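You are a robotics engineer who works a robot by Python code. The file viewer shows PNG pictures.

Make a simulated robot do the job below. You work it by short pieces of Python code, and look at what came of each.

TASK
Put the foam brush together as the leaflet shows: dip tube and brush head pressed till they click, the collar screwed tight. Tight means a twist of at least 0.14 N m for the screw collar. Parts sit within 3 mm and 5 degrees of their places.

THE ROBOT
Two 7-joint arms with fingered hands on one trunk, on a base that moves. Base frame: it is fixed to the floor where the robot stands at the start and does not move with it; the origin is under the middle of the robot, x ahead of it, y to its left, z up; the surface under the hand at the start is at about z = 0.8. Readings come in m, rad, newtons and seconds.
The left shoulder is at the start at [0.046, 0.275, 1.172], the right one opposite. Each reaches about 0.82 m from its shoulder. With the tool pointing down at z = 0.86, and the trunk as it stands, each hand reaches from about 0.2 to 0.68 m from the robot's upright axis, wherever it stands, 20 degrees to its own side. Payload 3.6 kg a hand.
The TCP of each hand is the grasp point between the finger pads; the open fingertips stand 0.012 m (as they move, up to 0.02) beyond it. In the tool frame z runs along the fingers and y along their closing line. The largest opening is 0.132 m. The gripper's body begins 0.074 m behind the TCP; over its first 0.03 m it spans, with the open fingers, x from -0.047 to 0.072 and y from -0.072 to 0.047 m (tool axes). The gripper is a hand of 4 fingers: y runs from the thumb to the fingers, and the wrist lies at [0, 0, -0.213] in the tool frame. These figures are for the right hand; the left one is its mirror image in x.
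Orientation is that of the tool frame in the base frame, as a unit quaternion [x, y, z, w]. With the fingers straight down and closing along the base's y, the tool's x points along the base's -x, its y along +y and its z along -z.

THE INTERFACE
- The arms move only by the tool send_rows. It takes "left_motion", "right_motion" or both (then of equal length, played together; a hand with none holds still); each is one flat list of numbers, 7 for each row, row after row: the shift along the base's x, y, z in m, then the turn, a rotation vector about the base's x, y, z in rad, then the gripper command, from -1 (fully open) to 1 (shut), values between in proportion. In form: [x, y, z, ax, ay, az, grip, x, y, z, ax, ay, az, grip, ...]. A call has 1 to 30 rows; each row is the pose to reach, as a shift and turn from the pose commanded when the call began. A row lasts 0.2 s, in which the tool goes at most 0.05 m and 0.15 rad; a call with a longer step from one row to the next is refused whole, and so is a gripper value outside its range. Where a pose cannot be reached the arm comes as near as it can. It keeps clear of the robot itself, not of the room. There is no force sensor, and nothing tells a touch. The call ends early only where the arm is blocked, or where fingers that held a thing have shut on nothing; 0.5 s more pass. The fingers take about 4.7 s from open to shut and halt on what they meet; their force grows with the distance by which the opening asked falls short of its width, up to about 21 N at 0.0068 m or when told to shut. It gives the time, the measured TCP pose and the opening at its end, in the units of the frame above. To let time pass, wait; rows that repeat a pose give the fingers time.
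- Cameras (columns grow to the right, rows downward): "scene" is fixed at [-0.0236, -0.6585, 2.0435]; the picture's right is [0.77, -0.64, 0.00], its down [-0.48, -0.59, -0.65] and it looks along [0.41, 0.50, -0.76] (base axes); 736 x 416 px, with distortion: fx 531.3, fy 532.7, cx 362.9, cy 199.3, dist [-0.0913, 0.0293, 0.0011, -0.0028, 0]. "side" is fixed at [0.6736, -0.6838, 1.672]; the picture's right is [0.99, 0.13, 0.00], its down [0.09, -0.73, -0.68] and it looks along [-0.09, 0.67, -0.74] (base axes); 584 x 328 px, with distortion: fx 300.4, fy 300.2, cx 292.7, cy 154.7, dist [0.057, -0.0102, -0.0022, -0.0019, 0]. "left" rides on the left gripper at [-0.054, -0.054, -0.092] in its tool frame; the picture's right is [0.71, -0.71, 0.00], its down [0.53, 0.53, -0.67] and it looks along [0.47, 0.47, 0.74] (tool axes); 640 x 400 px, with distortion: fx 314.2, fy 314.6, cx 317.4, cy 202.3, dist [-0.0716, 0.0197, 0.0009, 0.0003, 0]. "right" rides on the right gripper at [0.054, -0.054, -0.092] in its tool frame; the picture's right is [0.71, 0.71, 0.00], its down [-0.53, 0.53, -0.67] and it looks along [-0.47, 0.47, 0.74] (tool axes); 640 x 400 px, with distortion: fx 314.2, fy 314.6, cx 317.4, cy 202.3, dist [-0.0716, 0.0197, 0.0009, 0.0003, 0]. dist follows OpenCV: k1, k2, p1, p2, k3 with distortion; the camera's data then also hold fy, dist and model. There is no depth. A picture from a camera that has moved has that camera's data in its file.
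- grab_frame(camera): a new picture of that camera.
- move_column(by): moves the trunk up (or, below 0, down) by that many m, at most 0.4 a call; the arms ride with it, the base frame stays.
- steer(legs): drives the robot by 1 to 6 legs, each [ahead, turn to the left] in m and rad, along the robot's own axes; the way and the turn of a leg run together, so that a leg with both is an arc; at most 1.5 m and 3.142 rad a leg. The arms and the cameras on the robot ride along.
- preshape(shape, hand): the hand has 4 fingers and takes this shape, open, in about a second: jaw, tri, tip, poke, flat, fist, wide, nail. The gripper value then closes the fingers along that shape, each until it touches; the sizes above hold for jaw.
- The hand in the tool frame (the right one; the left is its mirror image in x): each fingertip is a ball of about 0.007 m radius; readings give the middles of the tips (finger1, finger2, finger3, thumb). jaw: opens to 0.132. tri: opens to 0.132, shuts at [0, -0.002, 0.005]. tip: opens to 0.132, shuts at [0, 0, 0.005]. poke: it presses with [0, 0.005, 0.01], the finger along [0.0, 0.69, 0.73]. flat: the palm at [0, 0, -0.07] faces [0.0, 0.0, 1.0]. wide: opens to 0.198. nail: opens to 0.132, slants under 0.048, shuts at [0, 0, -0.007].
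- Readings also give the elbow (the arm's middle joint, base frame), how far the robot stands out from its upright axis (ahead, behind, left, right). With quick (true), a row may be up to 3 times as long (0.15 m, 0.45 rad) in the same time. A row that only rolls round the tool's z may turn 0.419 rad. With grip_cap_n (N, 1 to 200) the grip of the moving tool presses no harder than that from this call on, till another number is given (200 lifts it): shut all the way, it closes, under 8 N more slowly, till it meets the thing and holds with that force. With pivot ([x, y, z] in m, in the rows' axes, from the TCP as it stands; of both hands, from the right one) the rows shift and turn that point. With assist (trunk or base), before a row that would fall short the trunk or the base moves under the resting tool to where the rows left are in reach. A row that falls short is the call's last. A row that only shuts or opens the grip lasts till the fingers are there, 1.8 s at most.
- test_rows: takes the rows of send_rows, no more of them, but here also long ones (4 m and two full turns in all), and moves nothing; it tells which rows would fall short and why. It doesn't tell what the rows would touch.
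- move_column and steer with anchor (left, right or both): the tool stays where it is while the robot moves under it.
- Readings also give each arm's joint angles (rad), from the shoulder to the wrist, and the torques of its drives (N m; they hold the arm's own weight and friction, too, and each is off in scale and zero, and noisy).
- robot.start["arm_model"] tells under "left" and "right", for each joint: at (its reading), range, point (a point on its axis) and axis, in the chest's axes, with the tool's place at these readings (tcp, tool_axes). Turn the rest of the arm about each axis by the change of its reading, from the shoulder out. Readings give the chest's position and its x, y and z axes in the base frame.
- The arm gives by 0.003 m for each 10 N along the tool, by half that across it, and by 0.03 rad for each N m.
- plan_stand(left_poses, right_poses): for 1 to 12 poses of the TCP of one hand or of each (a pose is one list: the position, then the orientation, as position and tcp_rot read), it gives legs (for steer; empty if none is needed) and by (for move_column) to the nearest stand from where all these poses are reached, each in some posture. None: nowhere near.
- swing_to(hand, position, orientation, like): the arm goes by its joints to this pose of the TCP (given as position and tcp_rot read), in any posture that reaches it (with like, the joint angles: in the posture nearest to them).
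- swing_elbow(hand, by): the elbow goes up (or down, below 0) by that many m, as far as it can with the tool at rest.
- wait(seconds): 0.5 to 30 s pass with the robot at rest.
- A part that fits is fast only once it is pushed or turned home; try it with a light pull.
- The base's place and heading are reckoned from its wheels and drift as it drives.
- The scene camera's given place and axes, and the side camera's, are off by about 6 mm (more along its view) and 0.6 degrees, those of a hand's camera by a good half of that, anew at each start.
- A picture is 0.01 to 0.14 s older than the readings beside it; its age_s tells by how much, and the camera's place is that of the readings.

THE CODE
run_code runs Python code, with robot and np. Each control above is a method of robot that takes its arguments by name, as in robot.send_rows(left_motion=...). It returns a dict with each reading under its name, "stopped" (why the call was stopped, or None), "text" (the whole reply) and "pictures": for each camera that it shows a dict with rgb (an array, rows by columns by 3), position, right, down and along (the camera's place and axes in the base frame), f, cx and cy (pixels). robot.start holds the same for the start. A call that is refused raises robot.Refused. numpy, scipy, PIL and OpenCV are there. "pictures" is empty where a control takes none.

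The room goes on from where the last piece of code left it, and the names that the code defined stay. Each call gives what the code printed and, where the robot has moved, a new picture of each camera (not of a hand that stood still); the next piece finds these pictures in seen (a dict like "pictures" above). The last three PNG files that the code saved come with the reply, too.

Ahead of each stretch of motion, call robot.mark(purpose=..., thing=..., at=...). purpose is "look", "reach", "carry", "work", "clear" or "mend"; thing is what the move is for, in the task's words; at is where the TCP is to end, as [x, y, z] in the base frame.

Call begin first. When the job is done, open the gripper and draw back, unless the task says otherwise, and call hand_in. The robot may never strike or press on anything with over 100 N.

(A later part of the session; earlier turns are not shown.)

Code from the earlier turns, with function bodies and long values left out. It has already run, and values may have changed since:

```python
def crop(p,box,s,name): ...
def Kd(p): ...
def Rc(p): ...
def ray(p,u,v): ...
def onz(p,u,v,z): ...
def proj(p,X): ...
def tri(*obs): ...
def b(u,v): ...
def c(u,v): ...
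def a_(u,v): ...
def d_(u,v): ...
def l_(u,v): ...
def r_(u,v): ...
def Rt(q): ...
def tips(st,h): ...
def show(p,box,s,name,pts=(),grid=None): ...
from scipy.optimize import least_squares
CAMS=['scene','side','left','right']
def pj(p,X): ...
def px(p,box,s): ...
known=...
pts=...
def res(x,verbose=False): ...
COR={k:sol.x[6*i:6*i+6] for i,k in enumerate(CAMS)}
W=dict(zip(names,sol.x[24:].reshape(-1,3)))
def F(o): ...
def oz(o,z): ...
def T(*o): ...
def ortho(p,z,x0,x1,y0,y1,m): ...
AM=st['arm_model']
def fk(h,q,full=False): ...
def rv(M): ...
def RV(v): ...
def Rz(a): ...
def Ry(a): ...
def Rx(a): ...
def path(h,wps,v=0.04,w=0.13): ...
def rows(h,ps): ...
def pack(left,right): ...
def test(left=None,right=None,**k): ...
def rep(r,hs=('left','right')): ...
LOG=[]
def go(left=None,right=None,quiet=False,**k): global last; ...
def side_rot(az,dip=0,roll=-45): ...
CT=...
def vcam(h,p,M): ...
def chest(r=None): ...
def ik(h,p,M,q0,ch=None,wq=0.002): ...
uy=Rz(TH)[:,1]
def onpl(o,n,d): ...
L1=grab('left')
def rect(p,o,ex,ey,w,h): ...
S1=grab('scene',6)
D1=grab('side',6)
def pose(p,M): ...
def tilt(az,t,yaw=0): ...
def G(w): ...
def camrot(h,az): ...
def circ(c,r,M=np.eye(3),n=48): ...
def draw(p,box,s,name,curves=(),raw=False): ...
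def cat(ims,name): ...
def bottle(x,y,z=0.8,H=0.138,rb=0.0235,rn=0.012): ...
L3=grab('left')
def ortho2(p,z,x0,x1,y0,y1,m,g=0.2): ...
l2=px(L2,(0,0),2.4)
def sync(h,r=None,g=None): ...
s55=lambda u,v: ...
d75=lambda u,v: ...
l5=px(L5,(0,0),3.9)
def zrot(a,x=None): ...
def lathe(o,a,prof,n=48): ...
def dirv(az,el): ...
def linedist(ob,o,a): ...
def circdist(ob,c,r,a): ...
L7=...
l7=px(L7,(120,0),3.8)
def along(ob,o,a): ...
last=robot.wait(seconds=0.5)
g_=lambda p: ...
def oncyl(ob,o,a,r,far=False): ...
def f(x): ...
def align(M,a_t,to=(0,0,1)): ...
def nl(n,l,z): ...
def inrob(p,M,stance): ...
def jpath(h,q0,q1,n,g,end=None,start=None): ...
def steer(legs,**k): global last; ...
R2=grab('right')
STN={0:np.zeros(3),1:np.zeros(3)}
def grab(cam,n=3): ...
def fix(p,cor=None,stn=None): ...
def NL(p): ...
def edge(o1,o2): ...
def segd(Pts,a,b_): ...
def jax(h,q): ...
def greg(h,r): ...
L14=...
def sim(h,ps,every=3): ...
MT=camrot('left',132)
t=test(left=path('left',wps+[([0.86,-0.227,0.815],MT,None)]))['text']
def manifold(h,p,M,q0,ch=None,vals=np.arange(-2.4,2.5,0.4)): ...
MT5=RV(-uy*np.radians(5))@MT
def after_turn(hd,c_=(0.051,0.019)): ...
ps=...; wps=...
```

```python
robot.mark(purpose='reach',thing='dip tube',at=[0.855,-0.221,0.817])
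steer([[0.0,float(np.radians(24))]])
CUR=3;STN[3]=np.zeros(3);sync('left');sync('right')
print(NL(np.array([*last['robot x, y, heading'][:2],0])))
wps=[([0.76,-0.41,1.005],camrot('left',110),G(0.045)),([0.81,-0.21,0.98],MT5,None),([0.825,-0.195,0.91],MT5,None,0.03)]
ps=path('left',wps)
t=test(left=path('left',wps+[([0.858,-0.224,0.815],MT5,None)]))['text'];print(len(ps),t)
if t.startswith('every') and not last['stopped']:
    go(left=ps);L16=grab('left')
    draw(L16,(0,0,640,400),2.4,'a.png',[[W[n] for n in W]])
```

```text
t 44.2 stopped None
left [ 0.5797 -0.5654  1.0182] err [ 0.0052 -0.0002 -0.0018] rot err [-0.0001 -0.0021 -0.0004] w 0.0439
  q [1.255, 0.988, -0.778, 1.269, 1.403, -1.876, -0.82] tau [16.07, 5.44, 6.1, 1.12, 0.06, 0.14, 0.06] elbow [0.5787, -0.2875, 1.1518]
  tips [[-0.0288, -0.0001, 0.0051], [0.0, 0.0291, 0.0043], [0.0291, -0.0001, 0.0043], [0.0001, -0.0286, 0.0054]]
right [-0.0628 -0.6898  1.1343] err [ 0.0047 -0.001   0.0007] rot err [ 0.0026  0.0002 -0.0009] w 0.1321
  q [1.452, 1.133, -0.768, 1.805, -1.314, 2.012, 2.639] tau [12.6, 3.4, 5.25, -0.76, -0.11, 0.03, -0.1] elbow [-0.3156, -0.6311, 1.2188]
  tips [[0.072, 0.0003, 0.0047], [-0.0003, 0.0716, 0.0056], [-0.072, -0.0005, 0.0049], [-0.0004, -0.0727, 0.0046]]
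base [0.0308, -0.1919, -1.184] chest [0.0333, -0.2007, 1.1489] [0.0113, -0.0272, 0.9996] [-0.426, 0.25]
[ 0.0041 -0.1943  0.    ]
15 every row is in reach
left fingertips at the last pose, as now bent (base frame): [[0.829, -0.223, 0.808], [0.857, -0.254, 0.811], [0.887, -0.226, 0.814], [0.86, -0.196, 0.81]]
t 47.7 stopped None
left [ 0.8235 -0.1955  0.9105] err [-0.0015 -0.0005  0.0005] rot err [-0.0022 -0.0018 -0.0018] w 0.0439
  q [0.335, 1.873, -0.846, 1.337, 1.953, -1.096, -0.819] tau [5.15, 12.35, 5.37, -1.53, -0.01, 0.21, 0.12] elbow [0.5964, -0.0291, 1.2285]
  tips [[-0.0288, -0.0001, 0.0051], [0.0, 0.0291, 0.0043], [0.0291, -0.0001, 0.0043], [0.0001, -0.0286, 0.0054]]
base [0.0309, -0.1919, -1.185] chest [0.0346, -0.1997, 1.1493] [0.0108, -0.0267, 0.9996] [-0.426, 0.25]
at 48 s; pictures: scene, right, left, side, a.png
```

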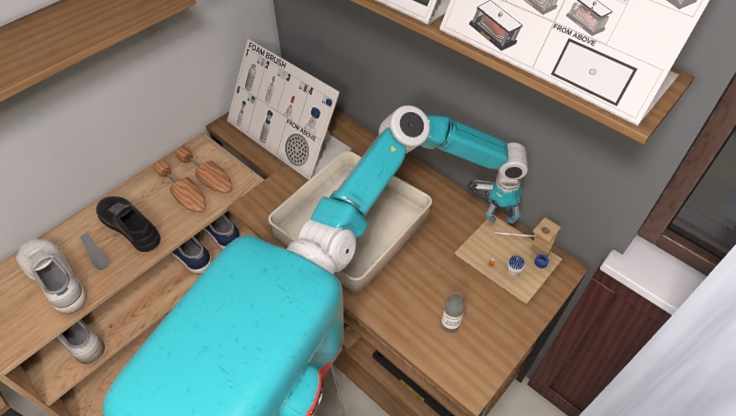

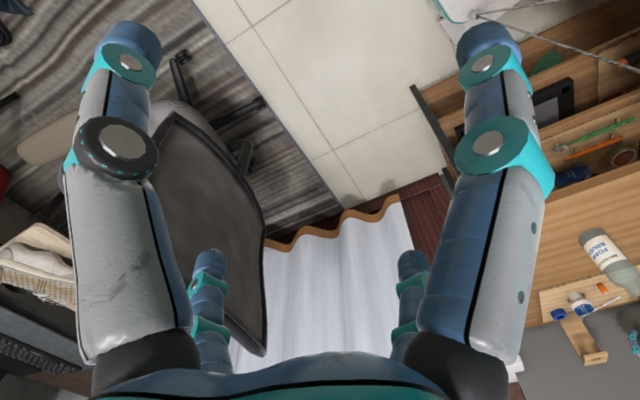

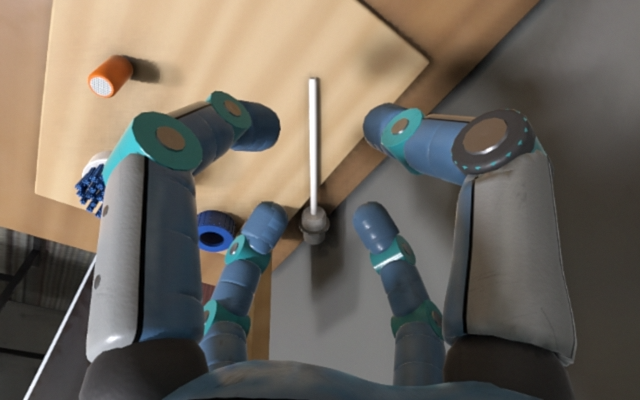

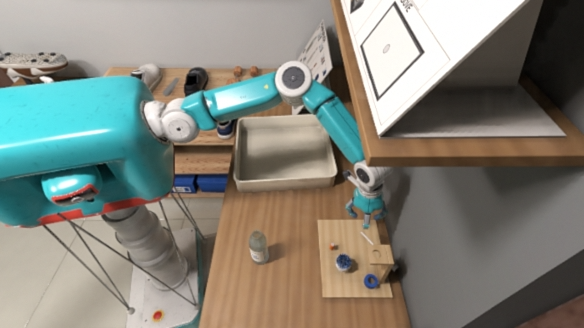

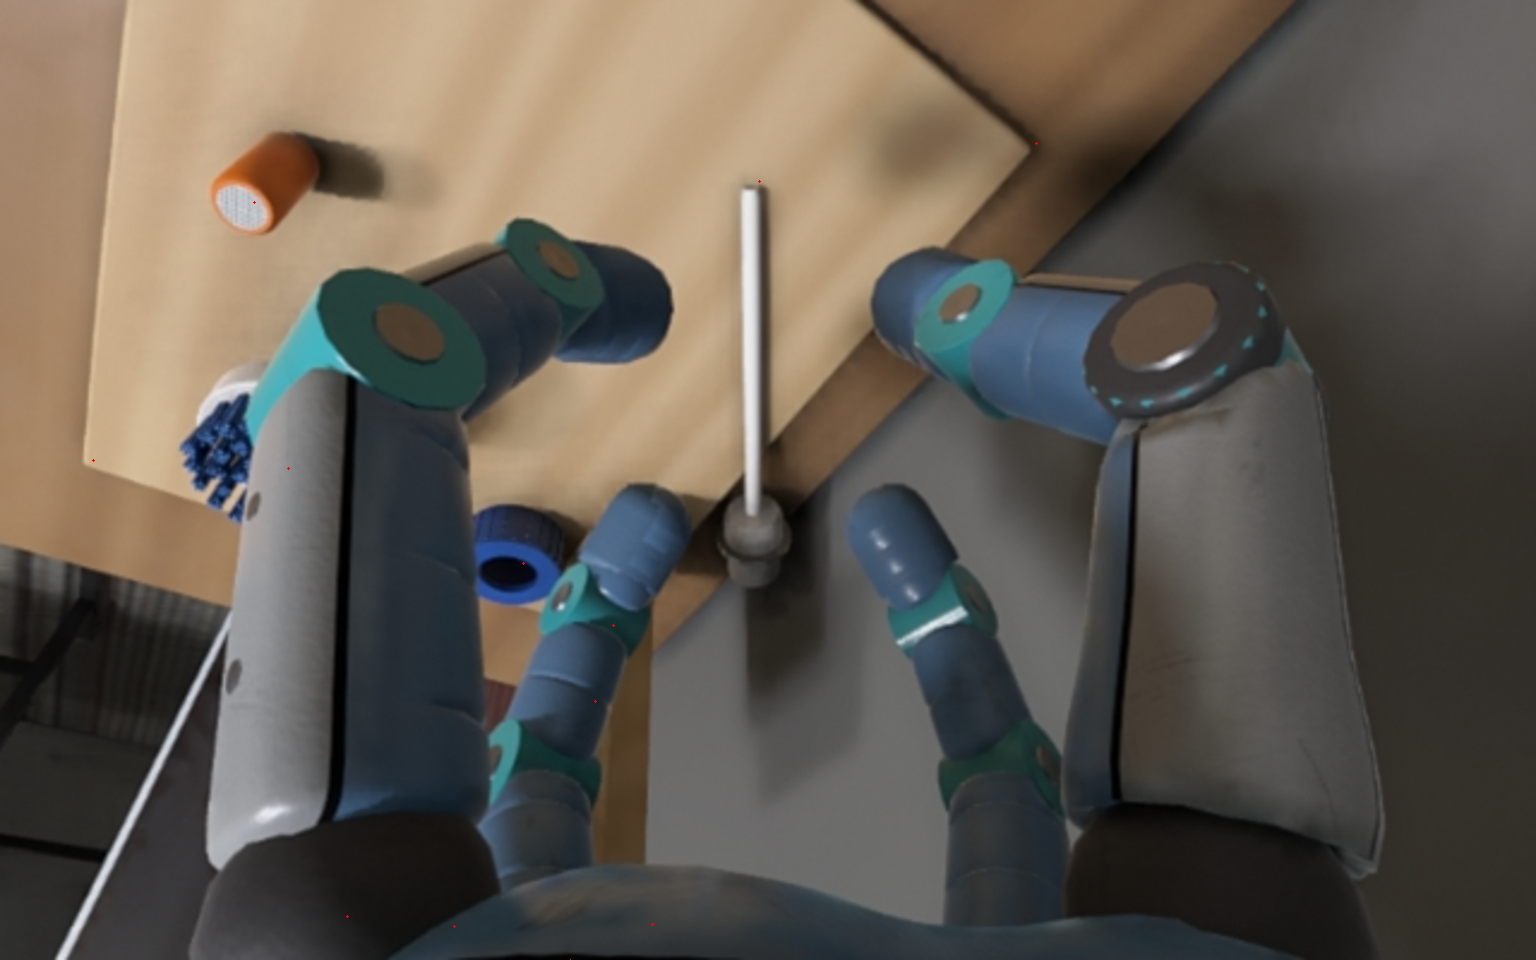

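```python
R6=grab('right');S7=grab('scene',4);D7=grab('side',4)
cat([show(L16,(270,50,450,270),5,None),show(L16,(20,40,150,220),5,None)],'a.png')
cat([show(L14,(260,145,450,380),4.5,None),show(R6,(530,260,640,380),6,None)],'b.png')
cat([show(S7,(465,170,535,240),10,None),show(D7,(335,165,400,250),10,None)],'c.png')
```

```text
at 48 s; pictures: a.png, b.png, c.png
```

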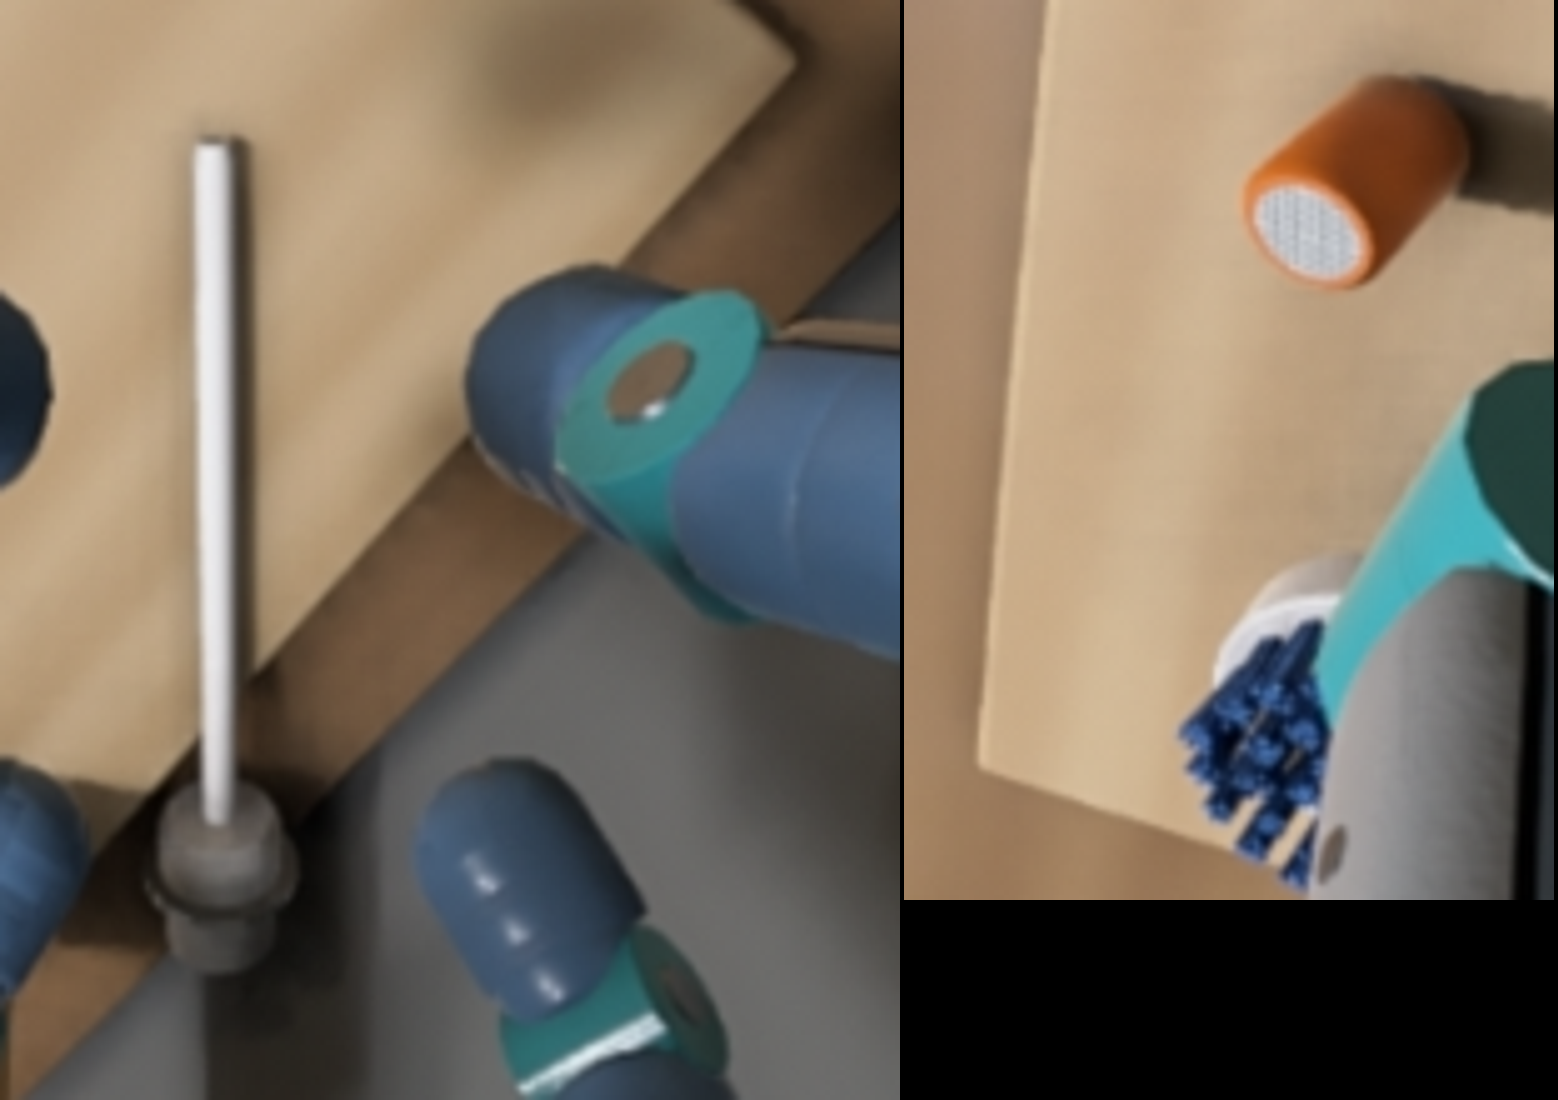

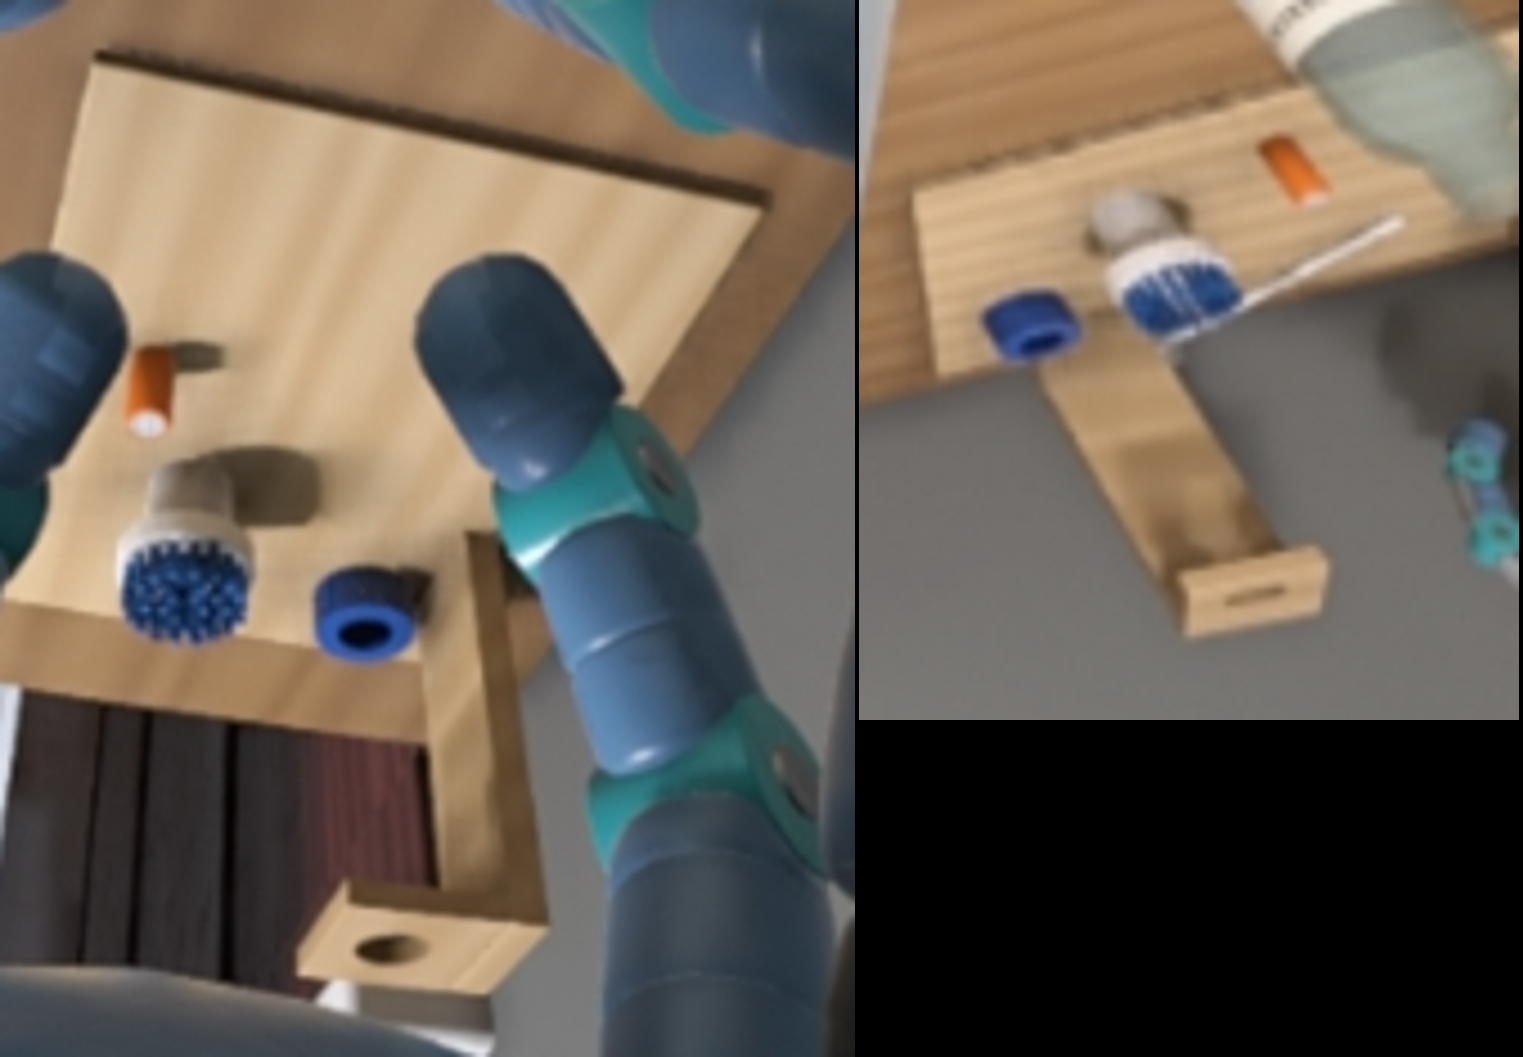

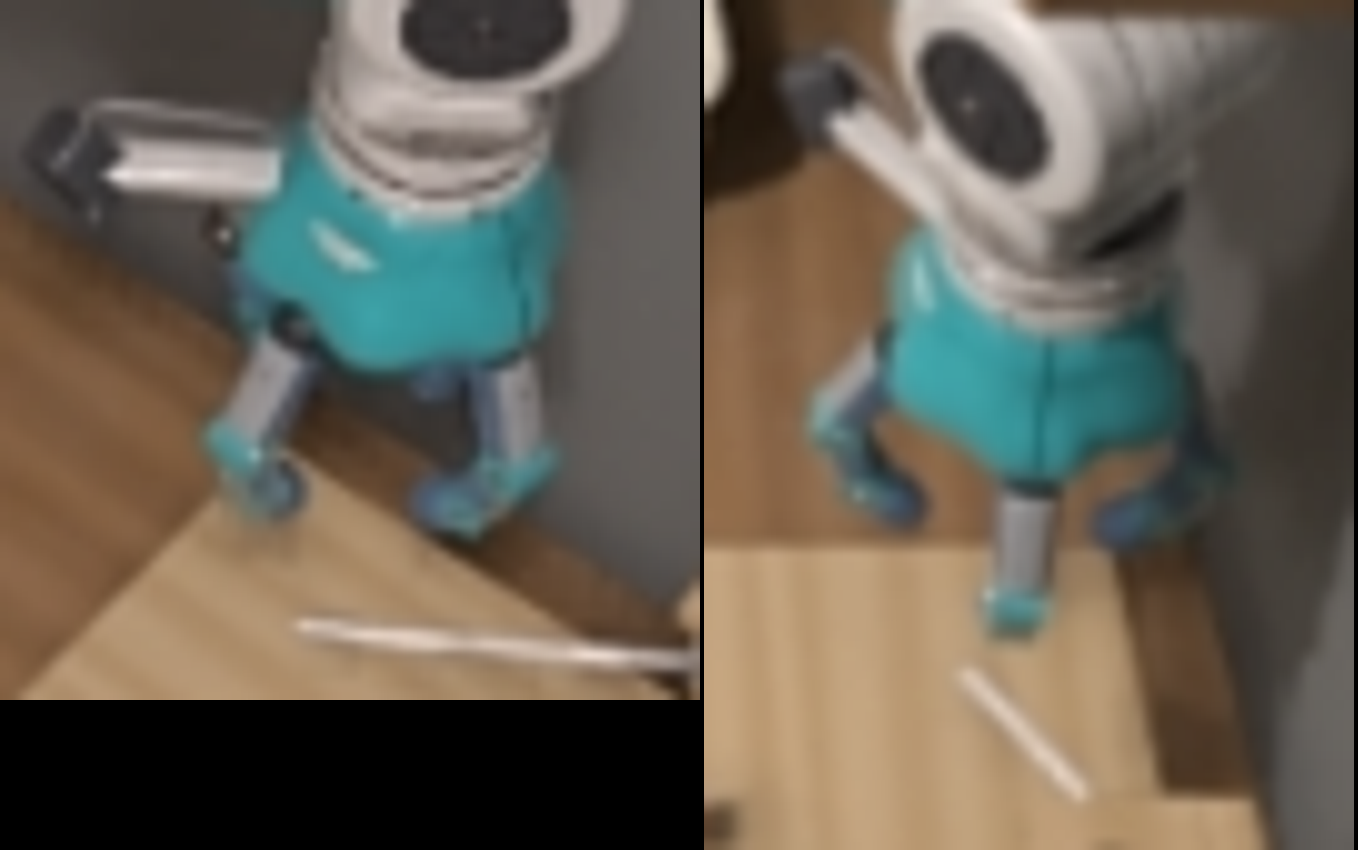

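```python
def pxo(p,box,s,off=0): return lambda u,v:(p,box[0]+(u-off)/s-.5,box[1]+v/s-.5)
l16a=pxo(L16,(270,50),5);l16b=pxo(L16,(20,40),5,904);l16=px(L16,(0,0),2.4);l14=pxo(L14,(260,145),4.5);r6=pxo(R6,(530,260),6,859);r2a=px(R2,(290,260),9);d7=pxo(D7,(335,165),10,704);s7=pxo(S7,(465,170),10)
def add(n,*o): pts.setdefault(n,[]).extend(o)
add('board FL',l16a(798,62),l14(764,211));add('board NR',l16b(979,768),r2a(189,161),r6(914,194));add('board NL',l14(96,61));add('board FR',r2a(202,521),r6(939,375))
add('orange top',l16b(1311,232),l14(148,423),r2a(724,338),r6(1313,197));add('tube end',l16a(214,139),r2a(864,437),r6(1403,219))
add('collar top',l16(509,570),l14(365,632),r2a(334,491),r6(1040,340));add('brush top',l14(184,606))
add('stand FL',l14(547,926));add('stand FR',l14(486,994));add('stand NR',l14(298,973),r6(1186,635));add('stand hole',l14(391,948),r6(1255,595));add('stand NL',l14(351,905),r6(1328,560),b(662,250))
pts['stand NR'].remove(pts['stand NR'][-1]);add('stand FR',r6(1186,635))
add('table NL',l2(665,352),l5(1106,505),px(L3,(160,0),4)(466,590)) ;pts['table NL'].pop()
add('leaf TL',(L1,235.5,314.5));add('leaf BL',(L1,402.5,278.5));add('label',l7(415,424),l5(727,238));add('leaf BR',(L1,481,22.5),(L7,350.5,287.5),a_(597,957));add('table notch',l7(783,722),s55(1507,205))
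del pts['bottle top'];pts['table notch'].pop();del pts['table notch']
KN=[(0,a,b_) for a,b_ in known]
t3=tips(last,'left');KN+=[(3,t3[0],[d7(901,503),s7(282,487)]),(3,t3[2],[d7(1116,523)]),(3,t3[1],[s7(437,503)])]
def bundle(verbose=True):
    global COR,STN,W,PC
    names=[n for n in pts if len(pts[n])>1];sk=[k for k in STN if k]
    pics={id(o[0]):o[0] for n in names for o in pts[n]};pics.update({id(o[0]):o[0] for _,_,ob in KN for o in ob})
    hp=[k for k,p in pics.items() if p['cam'] in('left','right')]
    n0=24+3*len(sk);n1=n0+6*len(hp)
    def un(x):
        cor={k:x[6*i:6*i+6] for i,k in enumerate(CAMS)};stn={0:np.zeros(3),**{k:x[24+3*i:27+3*i] for i,k in enumerate(sk)}}
        return cor,stn,{k:x[n0+6*i:n0+6*i+6] for i,k in enumerate(hp)},x[n1:].reshape(-1,3)
    def res(x,vb=False):
        cor,stn,pc,X=un(x);r=[]
        Fq={k:fix(p,{p['cam']:cor[p['cam']]+pc.get(k,0)},stn) for k,p in pics.items()}
        for k in CAMS:
            s=1 if k in('scene','side') else .55
            r+=list(cor[k][:3]/(0.009*s))+list(cor[k][3:]/(np.array([.006,.006,.012])*s))
        for k in hp: r+=list(pc[k]/[.0015,.0015,.0015,.0004,.0004,.0004])
        for k in sk: r+=list((stn[k]-stn[k-1])/[.004,.004,.006])
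        for k,Xk,obs in KN:
            Xw=RV([0,0,stn[k][2]])@Xk+[*stn[k][:2],0]
            r+=list(np.ravel([(pj(Fq[id(p)],Xw)[0]-[u,v])/(3 if p['cam'] in('left','right') else 0.7) for p,u,v in obs]))
        for i,n in enumerate(names):
            e=np.ravel([(pj(Fq[id(p)],X[i])[0]-[u,v])/0.4 for p,u,v in pts[n]]);r+=list(e)
            if vb: print(n,X[i],NL(X[i])[:2],np.round(e*.4,1))
        zb=np.array([X[i,2] for i,n in enumerate(names) if n.startswith('board')]);r+=list((zb-zb.mean())/0.0002)
        return np.array(r)
    x0=np.r_[np.concatenate([COR[k] for k in CAMS]),np.ravel([STN[k] for k in sk]),np.zeros(6*len(hp)),np.ravel([T(*pts[n])[0] for n in names])]
    s=least_squares(res,x0,loss='soft_l1',x_scale=0.003,max_nfev=15)
    res(s.x,verbose);COR,STN,PC,X=un(s.x);W=dict(zip(names,X));print(COR,STN)
    cov=np.linalg.inv(s.jac.T@s.jac);print('sd',np.sqrt(np.diag(cov))[12:n0])
import time;t0=time.time();bundle();print(time.time()-t0)
```

```text
Traceback (most recent call last):
  File "code43", line 9, in <module>
    pts['stand NR'].remove(pts['stand NR'][-1]);add('stand FR',r6(1186,635))
    ~~~~~~~~~~~~~~~~~~~~~~^^^^^^^^^^^^^^^^^^^^^
ValueError: The truth value of an array with more than one element is ambiguous. Use a.any() or a.all()
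at 48 s; pictures: none, as the robot has not moved
```

```python
pts['stand NR'].pop();add('stand NR',r6(1183,583));add('stand FR',r6(1186,635));pts['stand NR'].pop()
add('table NL',l2(665,352),l5(1106,505))
add('label',l7(415,424),l5(727,238));add('leaf BR',(L1,481,22.5),(L7,350.5,287.5),a_(597,957));add('leaf TL',(L1,235.5,314.5));add('leaf BL',(L1,402.5,278.5))
del pts['bottle top']
KN=[(0,a,b_) for a,b_ in known]
t3=tips(last,'left');KN+=[(3,t3[0],[d7(901,503),s7(282,487)]),(3,t3[2],[d7(1116,523)]),(3,t3[1],[s7(437,503)])]
def bundle(verbose=True):
    global COR,STN,W,PC
    names=[n for n in pts if len(pts[n])>1];sk=[k for k in STN if k]
    pics={id(o[0]):o[0] for n in names for o in pts[n]};pics.update({id(o[0]):o[0] for _,_,ob in KN for o in ob})
    hp=[k for k,p in pics.items() if p['cam'] in('left','right')]
    n0=24+3*len(sk);n1=n0+6*len(hp)
    def un(x):
        cor={k:x[6*i:6*i+6] for i,k in enumerate(CAMS)};stn={0:np.zeros(3),**{k:x[24+3*i:27+3*i] for i,k in enumerate(sk)}}
        return cor,stn,{k:x[n0+6*i:n0+6*i+6] for i,k in enumerate(hp)},x[n1:].reshape(-1,3)
    def res(x,vb=False):
        cor,stn,pc,X=un(x);r=[]
        Fq={k:fix(p,{p['cam']:cor[p['cam']]+pc.get(k,0)},stn) for k,p in pics.items()}
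        for k in CAMS:
            s=1 if k in('scene','side') else .55
            r+=list(cor[k][:3]/(0.009*s))+list(cor[k][3:]/(np.array([.006,.006,.012])*s))
        for k in hp: r+=list(pc[k]/[.0015,.0015,.0015,.0004,.0004,.0004])
        for k in sk: r+=list((stn[k]-stn[k-1])/[.004,.004,.006])
        for k,Xk,obs in KN:
            Xw=RV([0,0,stn[k][2]])@Xk+[*stn[k][:2],0]
            e=np.ravel([(pj(Fq[id(p)],Xw)[0]-[u,v])/(3 if p['cam'] in('left','right') else 0.7) for p,u,v in obs]);r+=list(e)
            if vb: print('tip',k,e.round(1))
        for i,n in enumerate(names):
            e=np.ravel([(pj(Fq[id(p)],X[i])[0]-[u,v])/0.4 for p,u,v in pts[n]]);r+=list(e)
            if vb: print(n,X[i],NL(X[i])[:2],np.round(e*.4,1))
        zb=np.array([X[i,2] for i,n in enumerate(names) if n.startswith('board')]);r+=list((zb-zb.mean())/0.0002)
        return np.array(r)
    x0=np.r_[np.concatenate([COR[k] for k in CAMS]),np.ravel([STN[k] for k in sk]),np.zeros(6*len(hp)),np.ravel([T(*pts[n])[0] for n in names])]
    s=least_squares(res,x0,loss='soft_l1',x_scale=0.003,max_nfev=25)
    res(s.x,verbose);COR,STN,PC,X=un(s.x);W=dict(zip(names,X));print(COR,STN)
    cov=np.linalg.inv(s.jac.T@s.jac);print('sd',np.sqrt(np.diag(cov))[12:n0])
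import time; t0=time.time(); bundle(); print(time.time()-t0)
```

```text
tip 0 [-0.9 -0.1 -0.7  0.1]
tip 0 [-0.8 -0.5 -0.2 -0.6  1.1  0.2]
tip 0 [ 0.2 -0.2  0.5 -0.4  0.6 -0. ]
tip 0 [ 0.4 -0.6]
tip 0 [-0.3 -2.1  1.4  0.3]
tip 0 [ 0.4  0.3 -0.6 -0.3]
tip 0 [0.5 0.3]
tip 0 [-0.4  2.2  0.4 -0.2]
tip 3 [ 0.7  0.1  0.2 -0.2]
tip 3 [-0.9  0.3]
tip 3 [-0.2 -0.9]
leaf TL [0.6264 0.7525 1.0661] [0.7239 0.6592] [ 0.2 -0.  -0.1 -0.9  0.1 -0. ]
leaf TR [0.6899 0.3472 1.0588] [0.7311 0.249 ] [-0.   0.3  0.2 -0.3]
leaf BL [0.4801 0.7401 0.8023] [0.5773 0.667 ] [-0.2  0.   0.   0.3 -0.2  0.6  0.1  0. ]
orange top [ 0.7384 -0.2587  0.8342] [ 0.6958 -0.3578] [ 0.   0.1  0.2  0.   0.  -0.1 -0.1  0.1  0.4 -0.1  0.1 -0.4  0.2  0.1]
board FL [ 0.8752 -0.14    0.8064] [ 0.8476 -0.2591] [-0.  -0.3 -0.2  0.  -0.1 -0.   0.1 -0.  -0.2  0.2]
tube end [ 0.827  -0.1926  0.8106] [ 0.7926 -0.3046] [ 0.  -0.4 -0.1 -0.1  0.1 -0.2 -0.   0.1  0.   0.2 -0.1 -0.3]
board NL [ 0.6887 -0.1645  0.8064] [ 0.6595 -0.2577] [ 0.4 -0.1  0.1  0.2 -0.2  0.2]
board FR [ 0.9075 -0.3757  0.8065] [ 0.8472 -0.497 ] [-0.1  0.  -0.   0.2  0.2  0.3 -0.1 -0.2]
board NR [ 0.7197 -0.4018  0.8065] [ 0.6576 -0.497 ] [-0.1  0.   0.1  0.2  0.  -0.7 -0.4  0.4 -0.3  0.2]
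stand hole [ 0.8413 -0.3246  0.9434] [ 0.7887 -0.4372] [-0.2  0.2 -0.   0.1  0.1  0.2  0.  -0.3]
stand FL [ 0.8759 -0.2962  0.9425] [ 0.8268 -0.4139] [-0.6  0.2 -0.3  0.6  0.3  0.2]
stand FR [ 0.8824 -0.344   0.9433] [ 0.8267 -0.4621] [ 0.  -0.1 -0.1 -0.2 -0.  -0.1  0.  -0.  -0.2  0.1]
stand NR [ 0.8243 -0.3524  0.9427] [ 0.768  -0.4624] [ 0.4 -0.6 -0.2  0.  -0.1 -0.1]
brush top [ 0.7698 -0.3135  0.8539] [ 0.7194 -0.4165] [ 0.3 -0.2  0.1 -0.  -0.2 -0.1]
collar top [ 0.8482 -0.3448  0.8239] [ 0.7927 -0.4582] [ 0.   0.4 -0.2 -0.2  0.   0.4  0.1 -0.3 -0.  -0.4  0.2 -0.1]
shelf corner [ 0.7277 -0.4699  1.4496] [ 0.6561 -0.5655] [ 0.   0.4  0.1 -0.2]
table FR [ 0.94   -0.4406  0.8034] [ 0.8704 -0.5657] [0.  0.9 0.  0.3]
table NL [0.2834 0.4003 0.7932] [0.3357 0.3575] [-1.   0.8  0.1  0.2  0.1 -0.5  0.5  0.1 -0.2 -0.3]
table FL [0.41   0.7785 0.7906] [0.5132 0.7147] [-0. -0. -0. -0.]
stand NL [ 0.8182 -0.3025  0.943 ] [ 0.7688 -0.4122] [-0.2 -0.4 -0.   0.3  0.4 -1.2]
label [0.3732 0.4775 0.8328] [0.4354 0.4216] [-0.  0. -0. -0.]
leaf BR [0.5377 0.3213 0.8056] [0.5768 0.2443] [-0.1  0.  -0.1  0.  -0.1  0.4]
{'scene': array([-0.0096, -0.011 ,  0.0068, -0.0019,  0.0025, -0.0042]), 'side': array([ 0.0016, -0.0044,  0.0003,  0.005 , -0.0013, -0.0043]), 'left': array([-0.0009, -0.0036, -0.0051,  0.0003, -0.0003,  0.0049]), 'right': array([-0.0061,  0.001 , -0.0041,  0.0026, -0.0019, -0.0014])} {0: array([0., 0., 0.]), 1: array([ 0.0016, -0.0019,  0.0064]), 2: array([ 0.0007, -0.0013,  0.0039]), 3: array([-0.0002, -0.0007,  0.0014])}
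sd [0.0026 0.0031 0.0029 0.001  0.001  0.0008 0.0022 0.0019 0.002  0.0013 0.0012 0.0016 0.0015 0.0027 0.0034 0.0033 0.0039 0.0057 0.0017 0.0032 0.0037]
14.214029550552368
at 48 s; pictures: none, as the robot has not moved
```

```python
print('wall',NL(oz(l16(1300,0),0.803)),NL(oz(l16(820,490),0.803)),NL(oz(l16(655,648),0.803)))
TJ=T(l16a(220,826),r2a(527,562),px(S1,(480,205),12)(652,375));print('junction',TJ)
print('spigot end',T(px(D1,(325,220),12)(858,592),l16a(221,940)))
to=oz(l16a(214,139),0.809);ta=TJ[0]-to;print(to,np.linalg.norm(ta));ta/=np.linalg.norm(ta);print(ta,np.degrees(np.arctan2(ta[1],ta[0])),np.degrees(np.arcsin(ta[2])))
for uv in [(196,160),(232,160),(205,800),(234,800),(159,845),(281,845),(144,870),(298,870),(168,930),(274,930)]: print(uv,along(l16a(*uv),to,ta))
TP=[(0,.0023),(0.113,.0023),(0.113,.0103),(0.123,.0103),(0.123,.0135),(0.125,.0135),(0.125,.0092),(0.143,.0092)]
Tm=lathe(to,ta,TP)
cat([draw(L16,(290,195,340,255),14,None,Tm),draw(D1,(380,250,410,285),20,None,Tm)],'a.png')
```

```text
wall [ 0.8765 -0.1985  0.803 ] [ 0.8773 -0.3862  0.803 ] [ 0.8742 -0.5041  0.803 ]
junction (array([ 0.9023, -0.2774,  0.8151]), [0.0008, 0.0002, 0.0007])
spigot end (array([ 0.9235, -0.3003,  0.815 ]), [0.0001, 0.0001])
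[ 0.8273 -0.1932  0.809 ] 0.1129633510919027
[ 0.6645 -0.7453  0.0543] -48.282706777056596 3.1130570216520534
(196, 160) (np.float64(0.0025), np.float64(0.0022))
(232, 160) (np.float64(0.0025), np.float64(0.0022))
(205, 800) (np.float64(0.1079), np.float64(0.002))
(234, 800) (np.float64(0.1079), np.float64(0.0027))
(159, 845) (np.float64(0.1177), np.float64(0.0099))
(281, 845) (np.float64(0.1178), np.float64(0.0107))
(144, 870) (np.float64(0.1233), np.float64(0.0126))
(298, 870) (np.float64(0.1234), np.float64(0.0137))
(168, 930) (np.float64(0.1389), np.float64(0.0089))
(274, 930) (np.float64(0.139), np.float64(0.0099))
at 48 s; pictures: a.png
```

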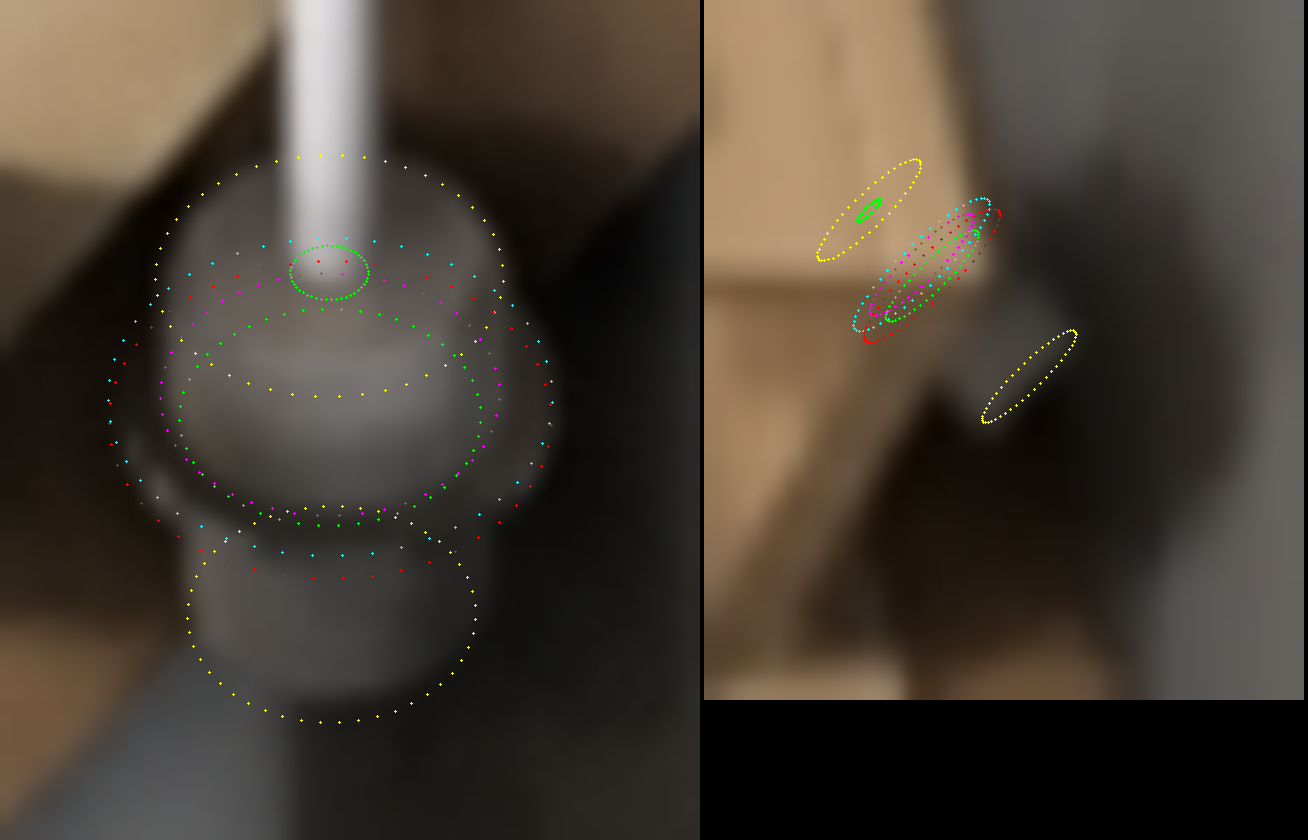

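```python
def w2o(p,M=None):
    s_=STN[CUR];Q=RV([0,0,-s_[2]]);p=Q@(np.array(p)-[s_[0],s_[1],0]);return p if M is None else (p,Q@M)
def o2w(p,M=None):
    s_=STN[CUR];Q=RV([0,0,s_[2]]);p=np.array(p)@Q.T+[s_[0],s_[1],0];return p if M is None else (p,Q@M)
def tcp(h,r=None):
    r=r or last;return np.array(r[h+'_position']),Rt(r[h+'_tcp_rot'])
MT=side_rot(-48.3,89,225);print(MT@CT['left'][0],MT[:,2])
PT=to+0.038*ta;PT[2]=0.8064+0.012
PT,MT=w2o(PT,MT)
robot.mark(purpose='reach',thing='dip tube',at=PT.tolist())
go(left=path('left',[(PT+[-0.004,0,0.045],MT,G(0.033),-2),(PT+[0,0,0.016],MT,G(0.027),-2)]))
L17=grab('left');D8=grab('side');R7=grab('right')
TP=[(0,.0022),(0.113,.0022),(0.113,.0103),(0.1225,.0133),(0.141,.0094)]
im=draw(L17,(200,40,440,330),3.6,None,lathe(to,ta,TP)+[o2w(tips(last,'left')),[to+s_*ta for s_ in np.arange(0,.11,.01)]])
cat([im,show(D8,(345,185,410,270),9,None)],'a.png')
```

```text
[-0.0525  0.0583  0.0906] [ 0.0116 -0.013  -0.9998]
t 48.9 stopped None
left [ 0.8516 -0.2224  0.8348] err [-0.0008 -0.0005  0.0004] rot err [ 0.0007 -0.     -0.001 ] w 0.0276
  q [0.469, 1.529, -0.827, 0.939, 1.815, -1.218, -0.969] tau [6.62, 12.7, 4.77, -0.67, -0.02, 0.22, 0.12] elbow [0.6138, -0.0714, 1.136]
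  tips [[-0.0156, 0.0007, 0.0026], [0.0006, 0.0142, 0.0027], [0.015, 0.0, 0.0028], [-0.0003, -0.0181, 0.0039]]
base [0.0309, -0.1919, -1.185] chest [0.0347, -0.1997, 1.1493] [0.0109, -0.0267, 0.9996] [-0.426, 0.25]
at 49 s; pictures: scene, left, side, a.png
```

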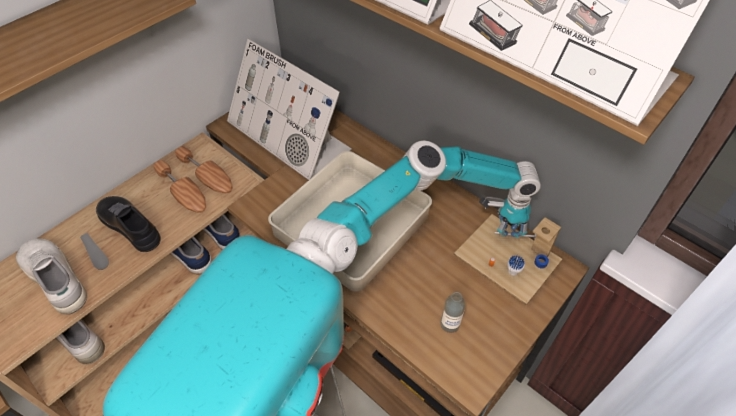

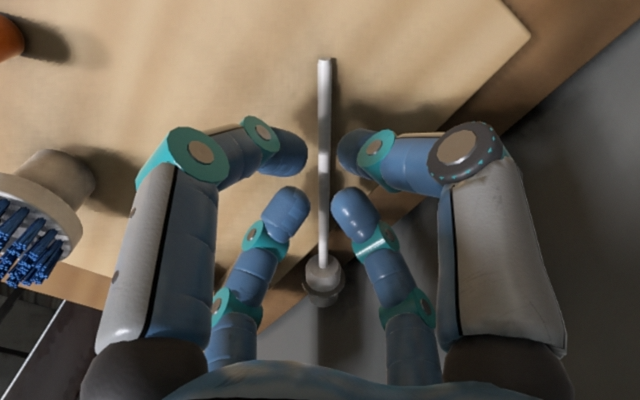

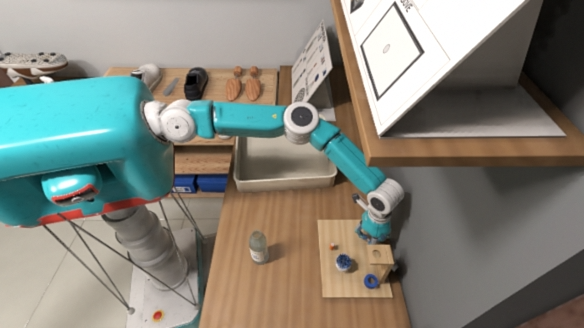

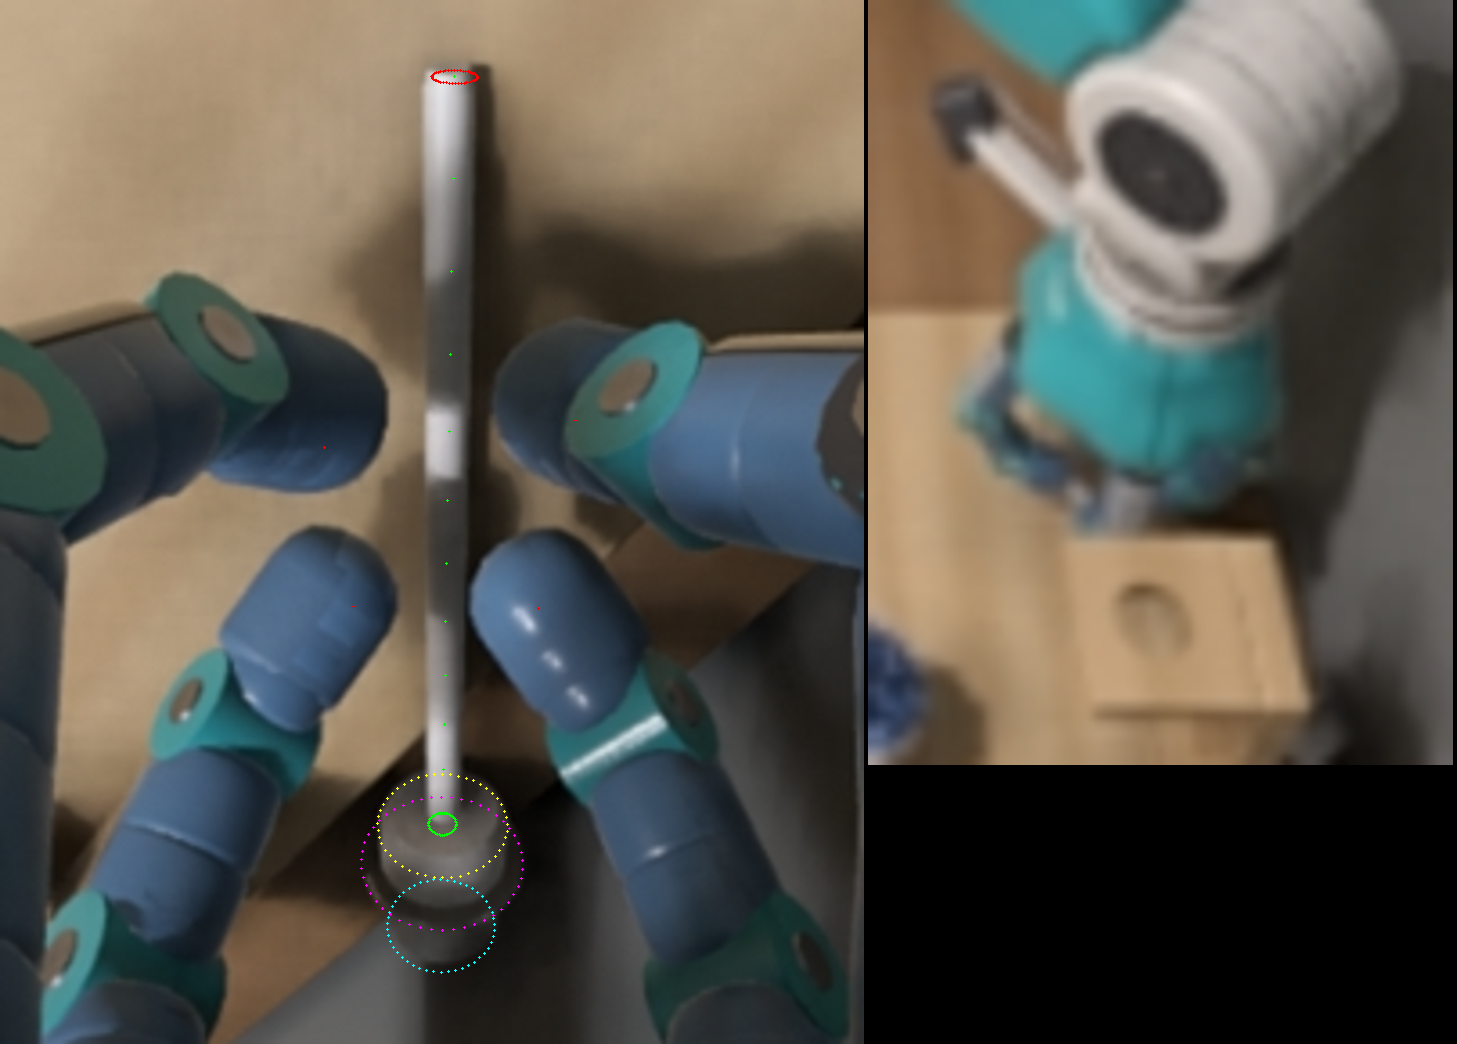

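```python
last=robot.wait(seconds=0.5);rep(last,['left'])
L18=grab('left')
cat([draw(L17,(240,100,400,270),4.5,None,[o2w(tips(LOG[-1],'left'))]),draw(L18,(240,100,400,270),4.5,None,[o2w(tips(last,'left'))])],'a.png')
cat([show(L16,(0,80,640,400),1.2,None),show(L18,(0,80,640,400),1.2,None)],'b.png')
```

```text
t 49.4 stopped None
left [ 0.8517 -0.222   0.8351] err [-0.0007 -0.0001  0.0007] rot err [-0.0013 -0.     -0.0011] w 0.0276
  q [0.468, 1.531, -0.827, 0.942, 1.815, -1.218, -0.967] tau [6.78, 12.52, 5.03, -0.69, 0.06, 0.11, 0.09] elbow [0.613, -0.0748, 1.1378]
  tips [[-0.0201, -0.0002, 0.0052], [-0.0006, 0.0198, 0.0052], [0.0199, -0.0001, 0.0045], [0.0001, -0.0205, 0.0047]]
base [0.0309, -0.1919, -1.185] chest [0.0347, -0.1996, 1.1493] [0.0109, -0.0267, 0.9996] [-0.426, 0.25]
at 49 s; pictures: scene, side, a.png, b.png
```

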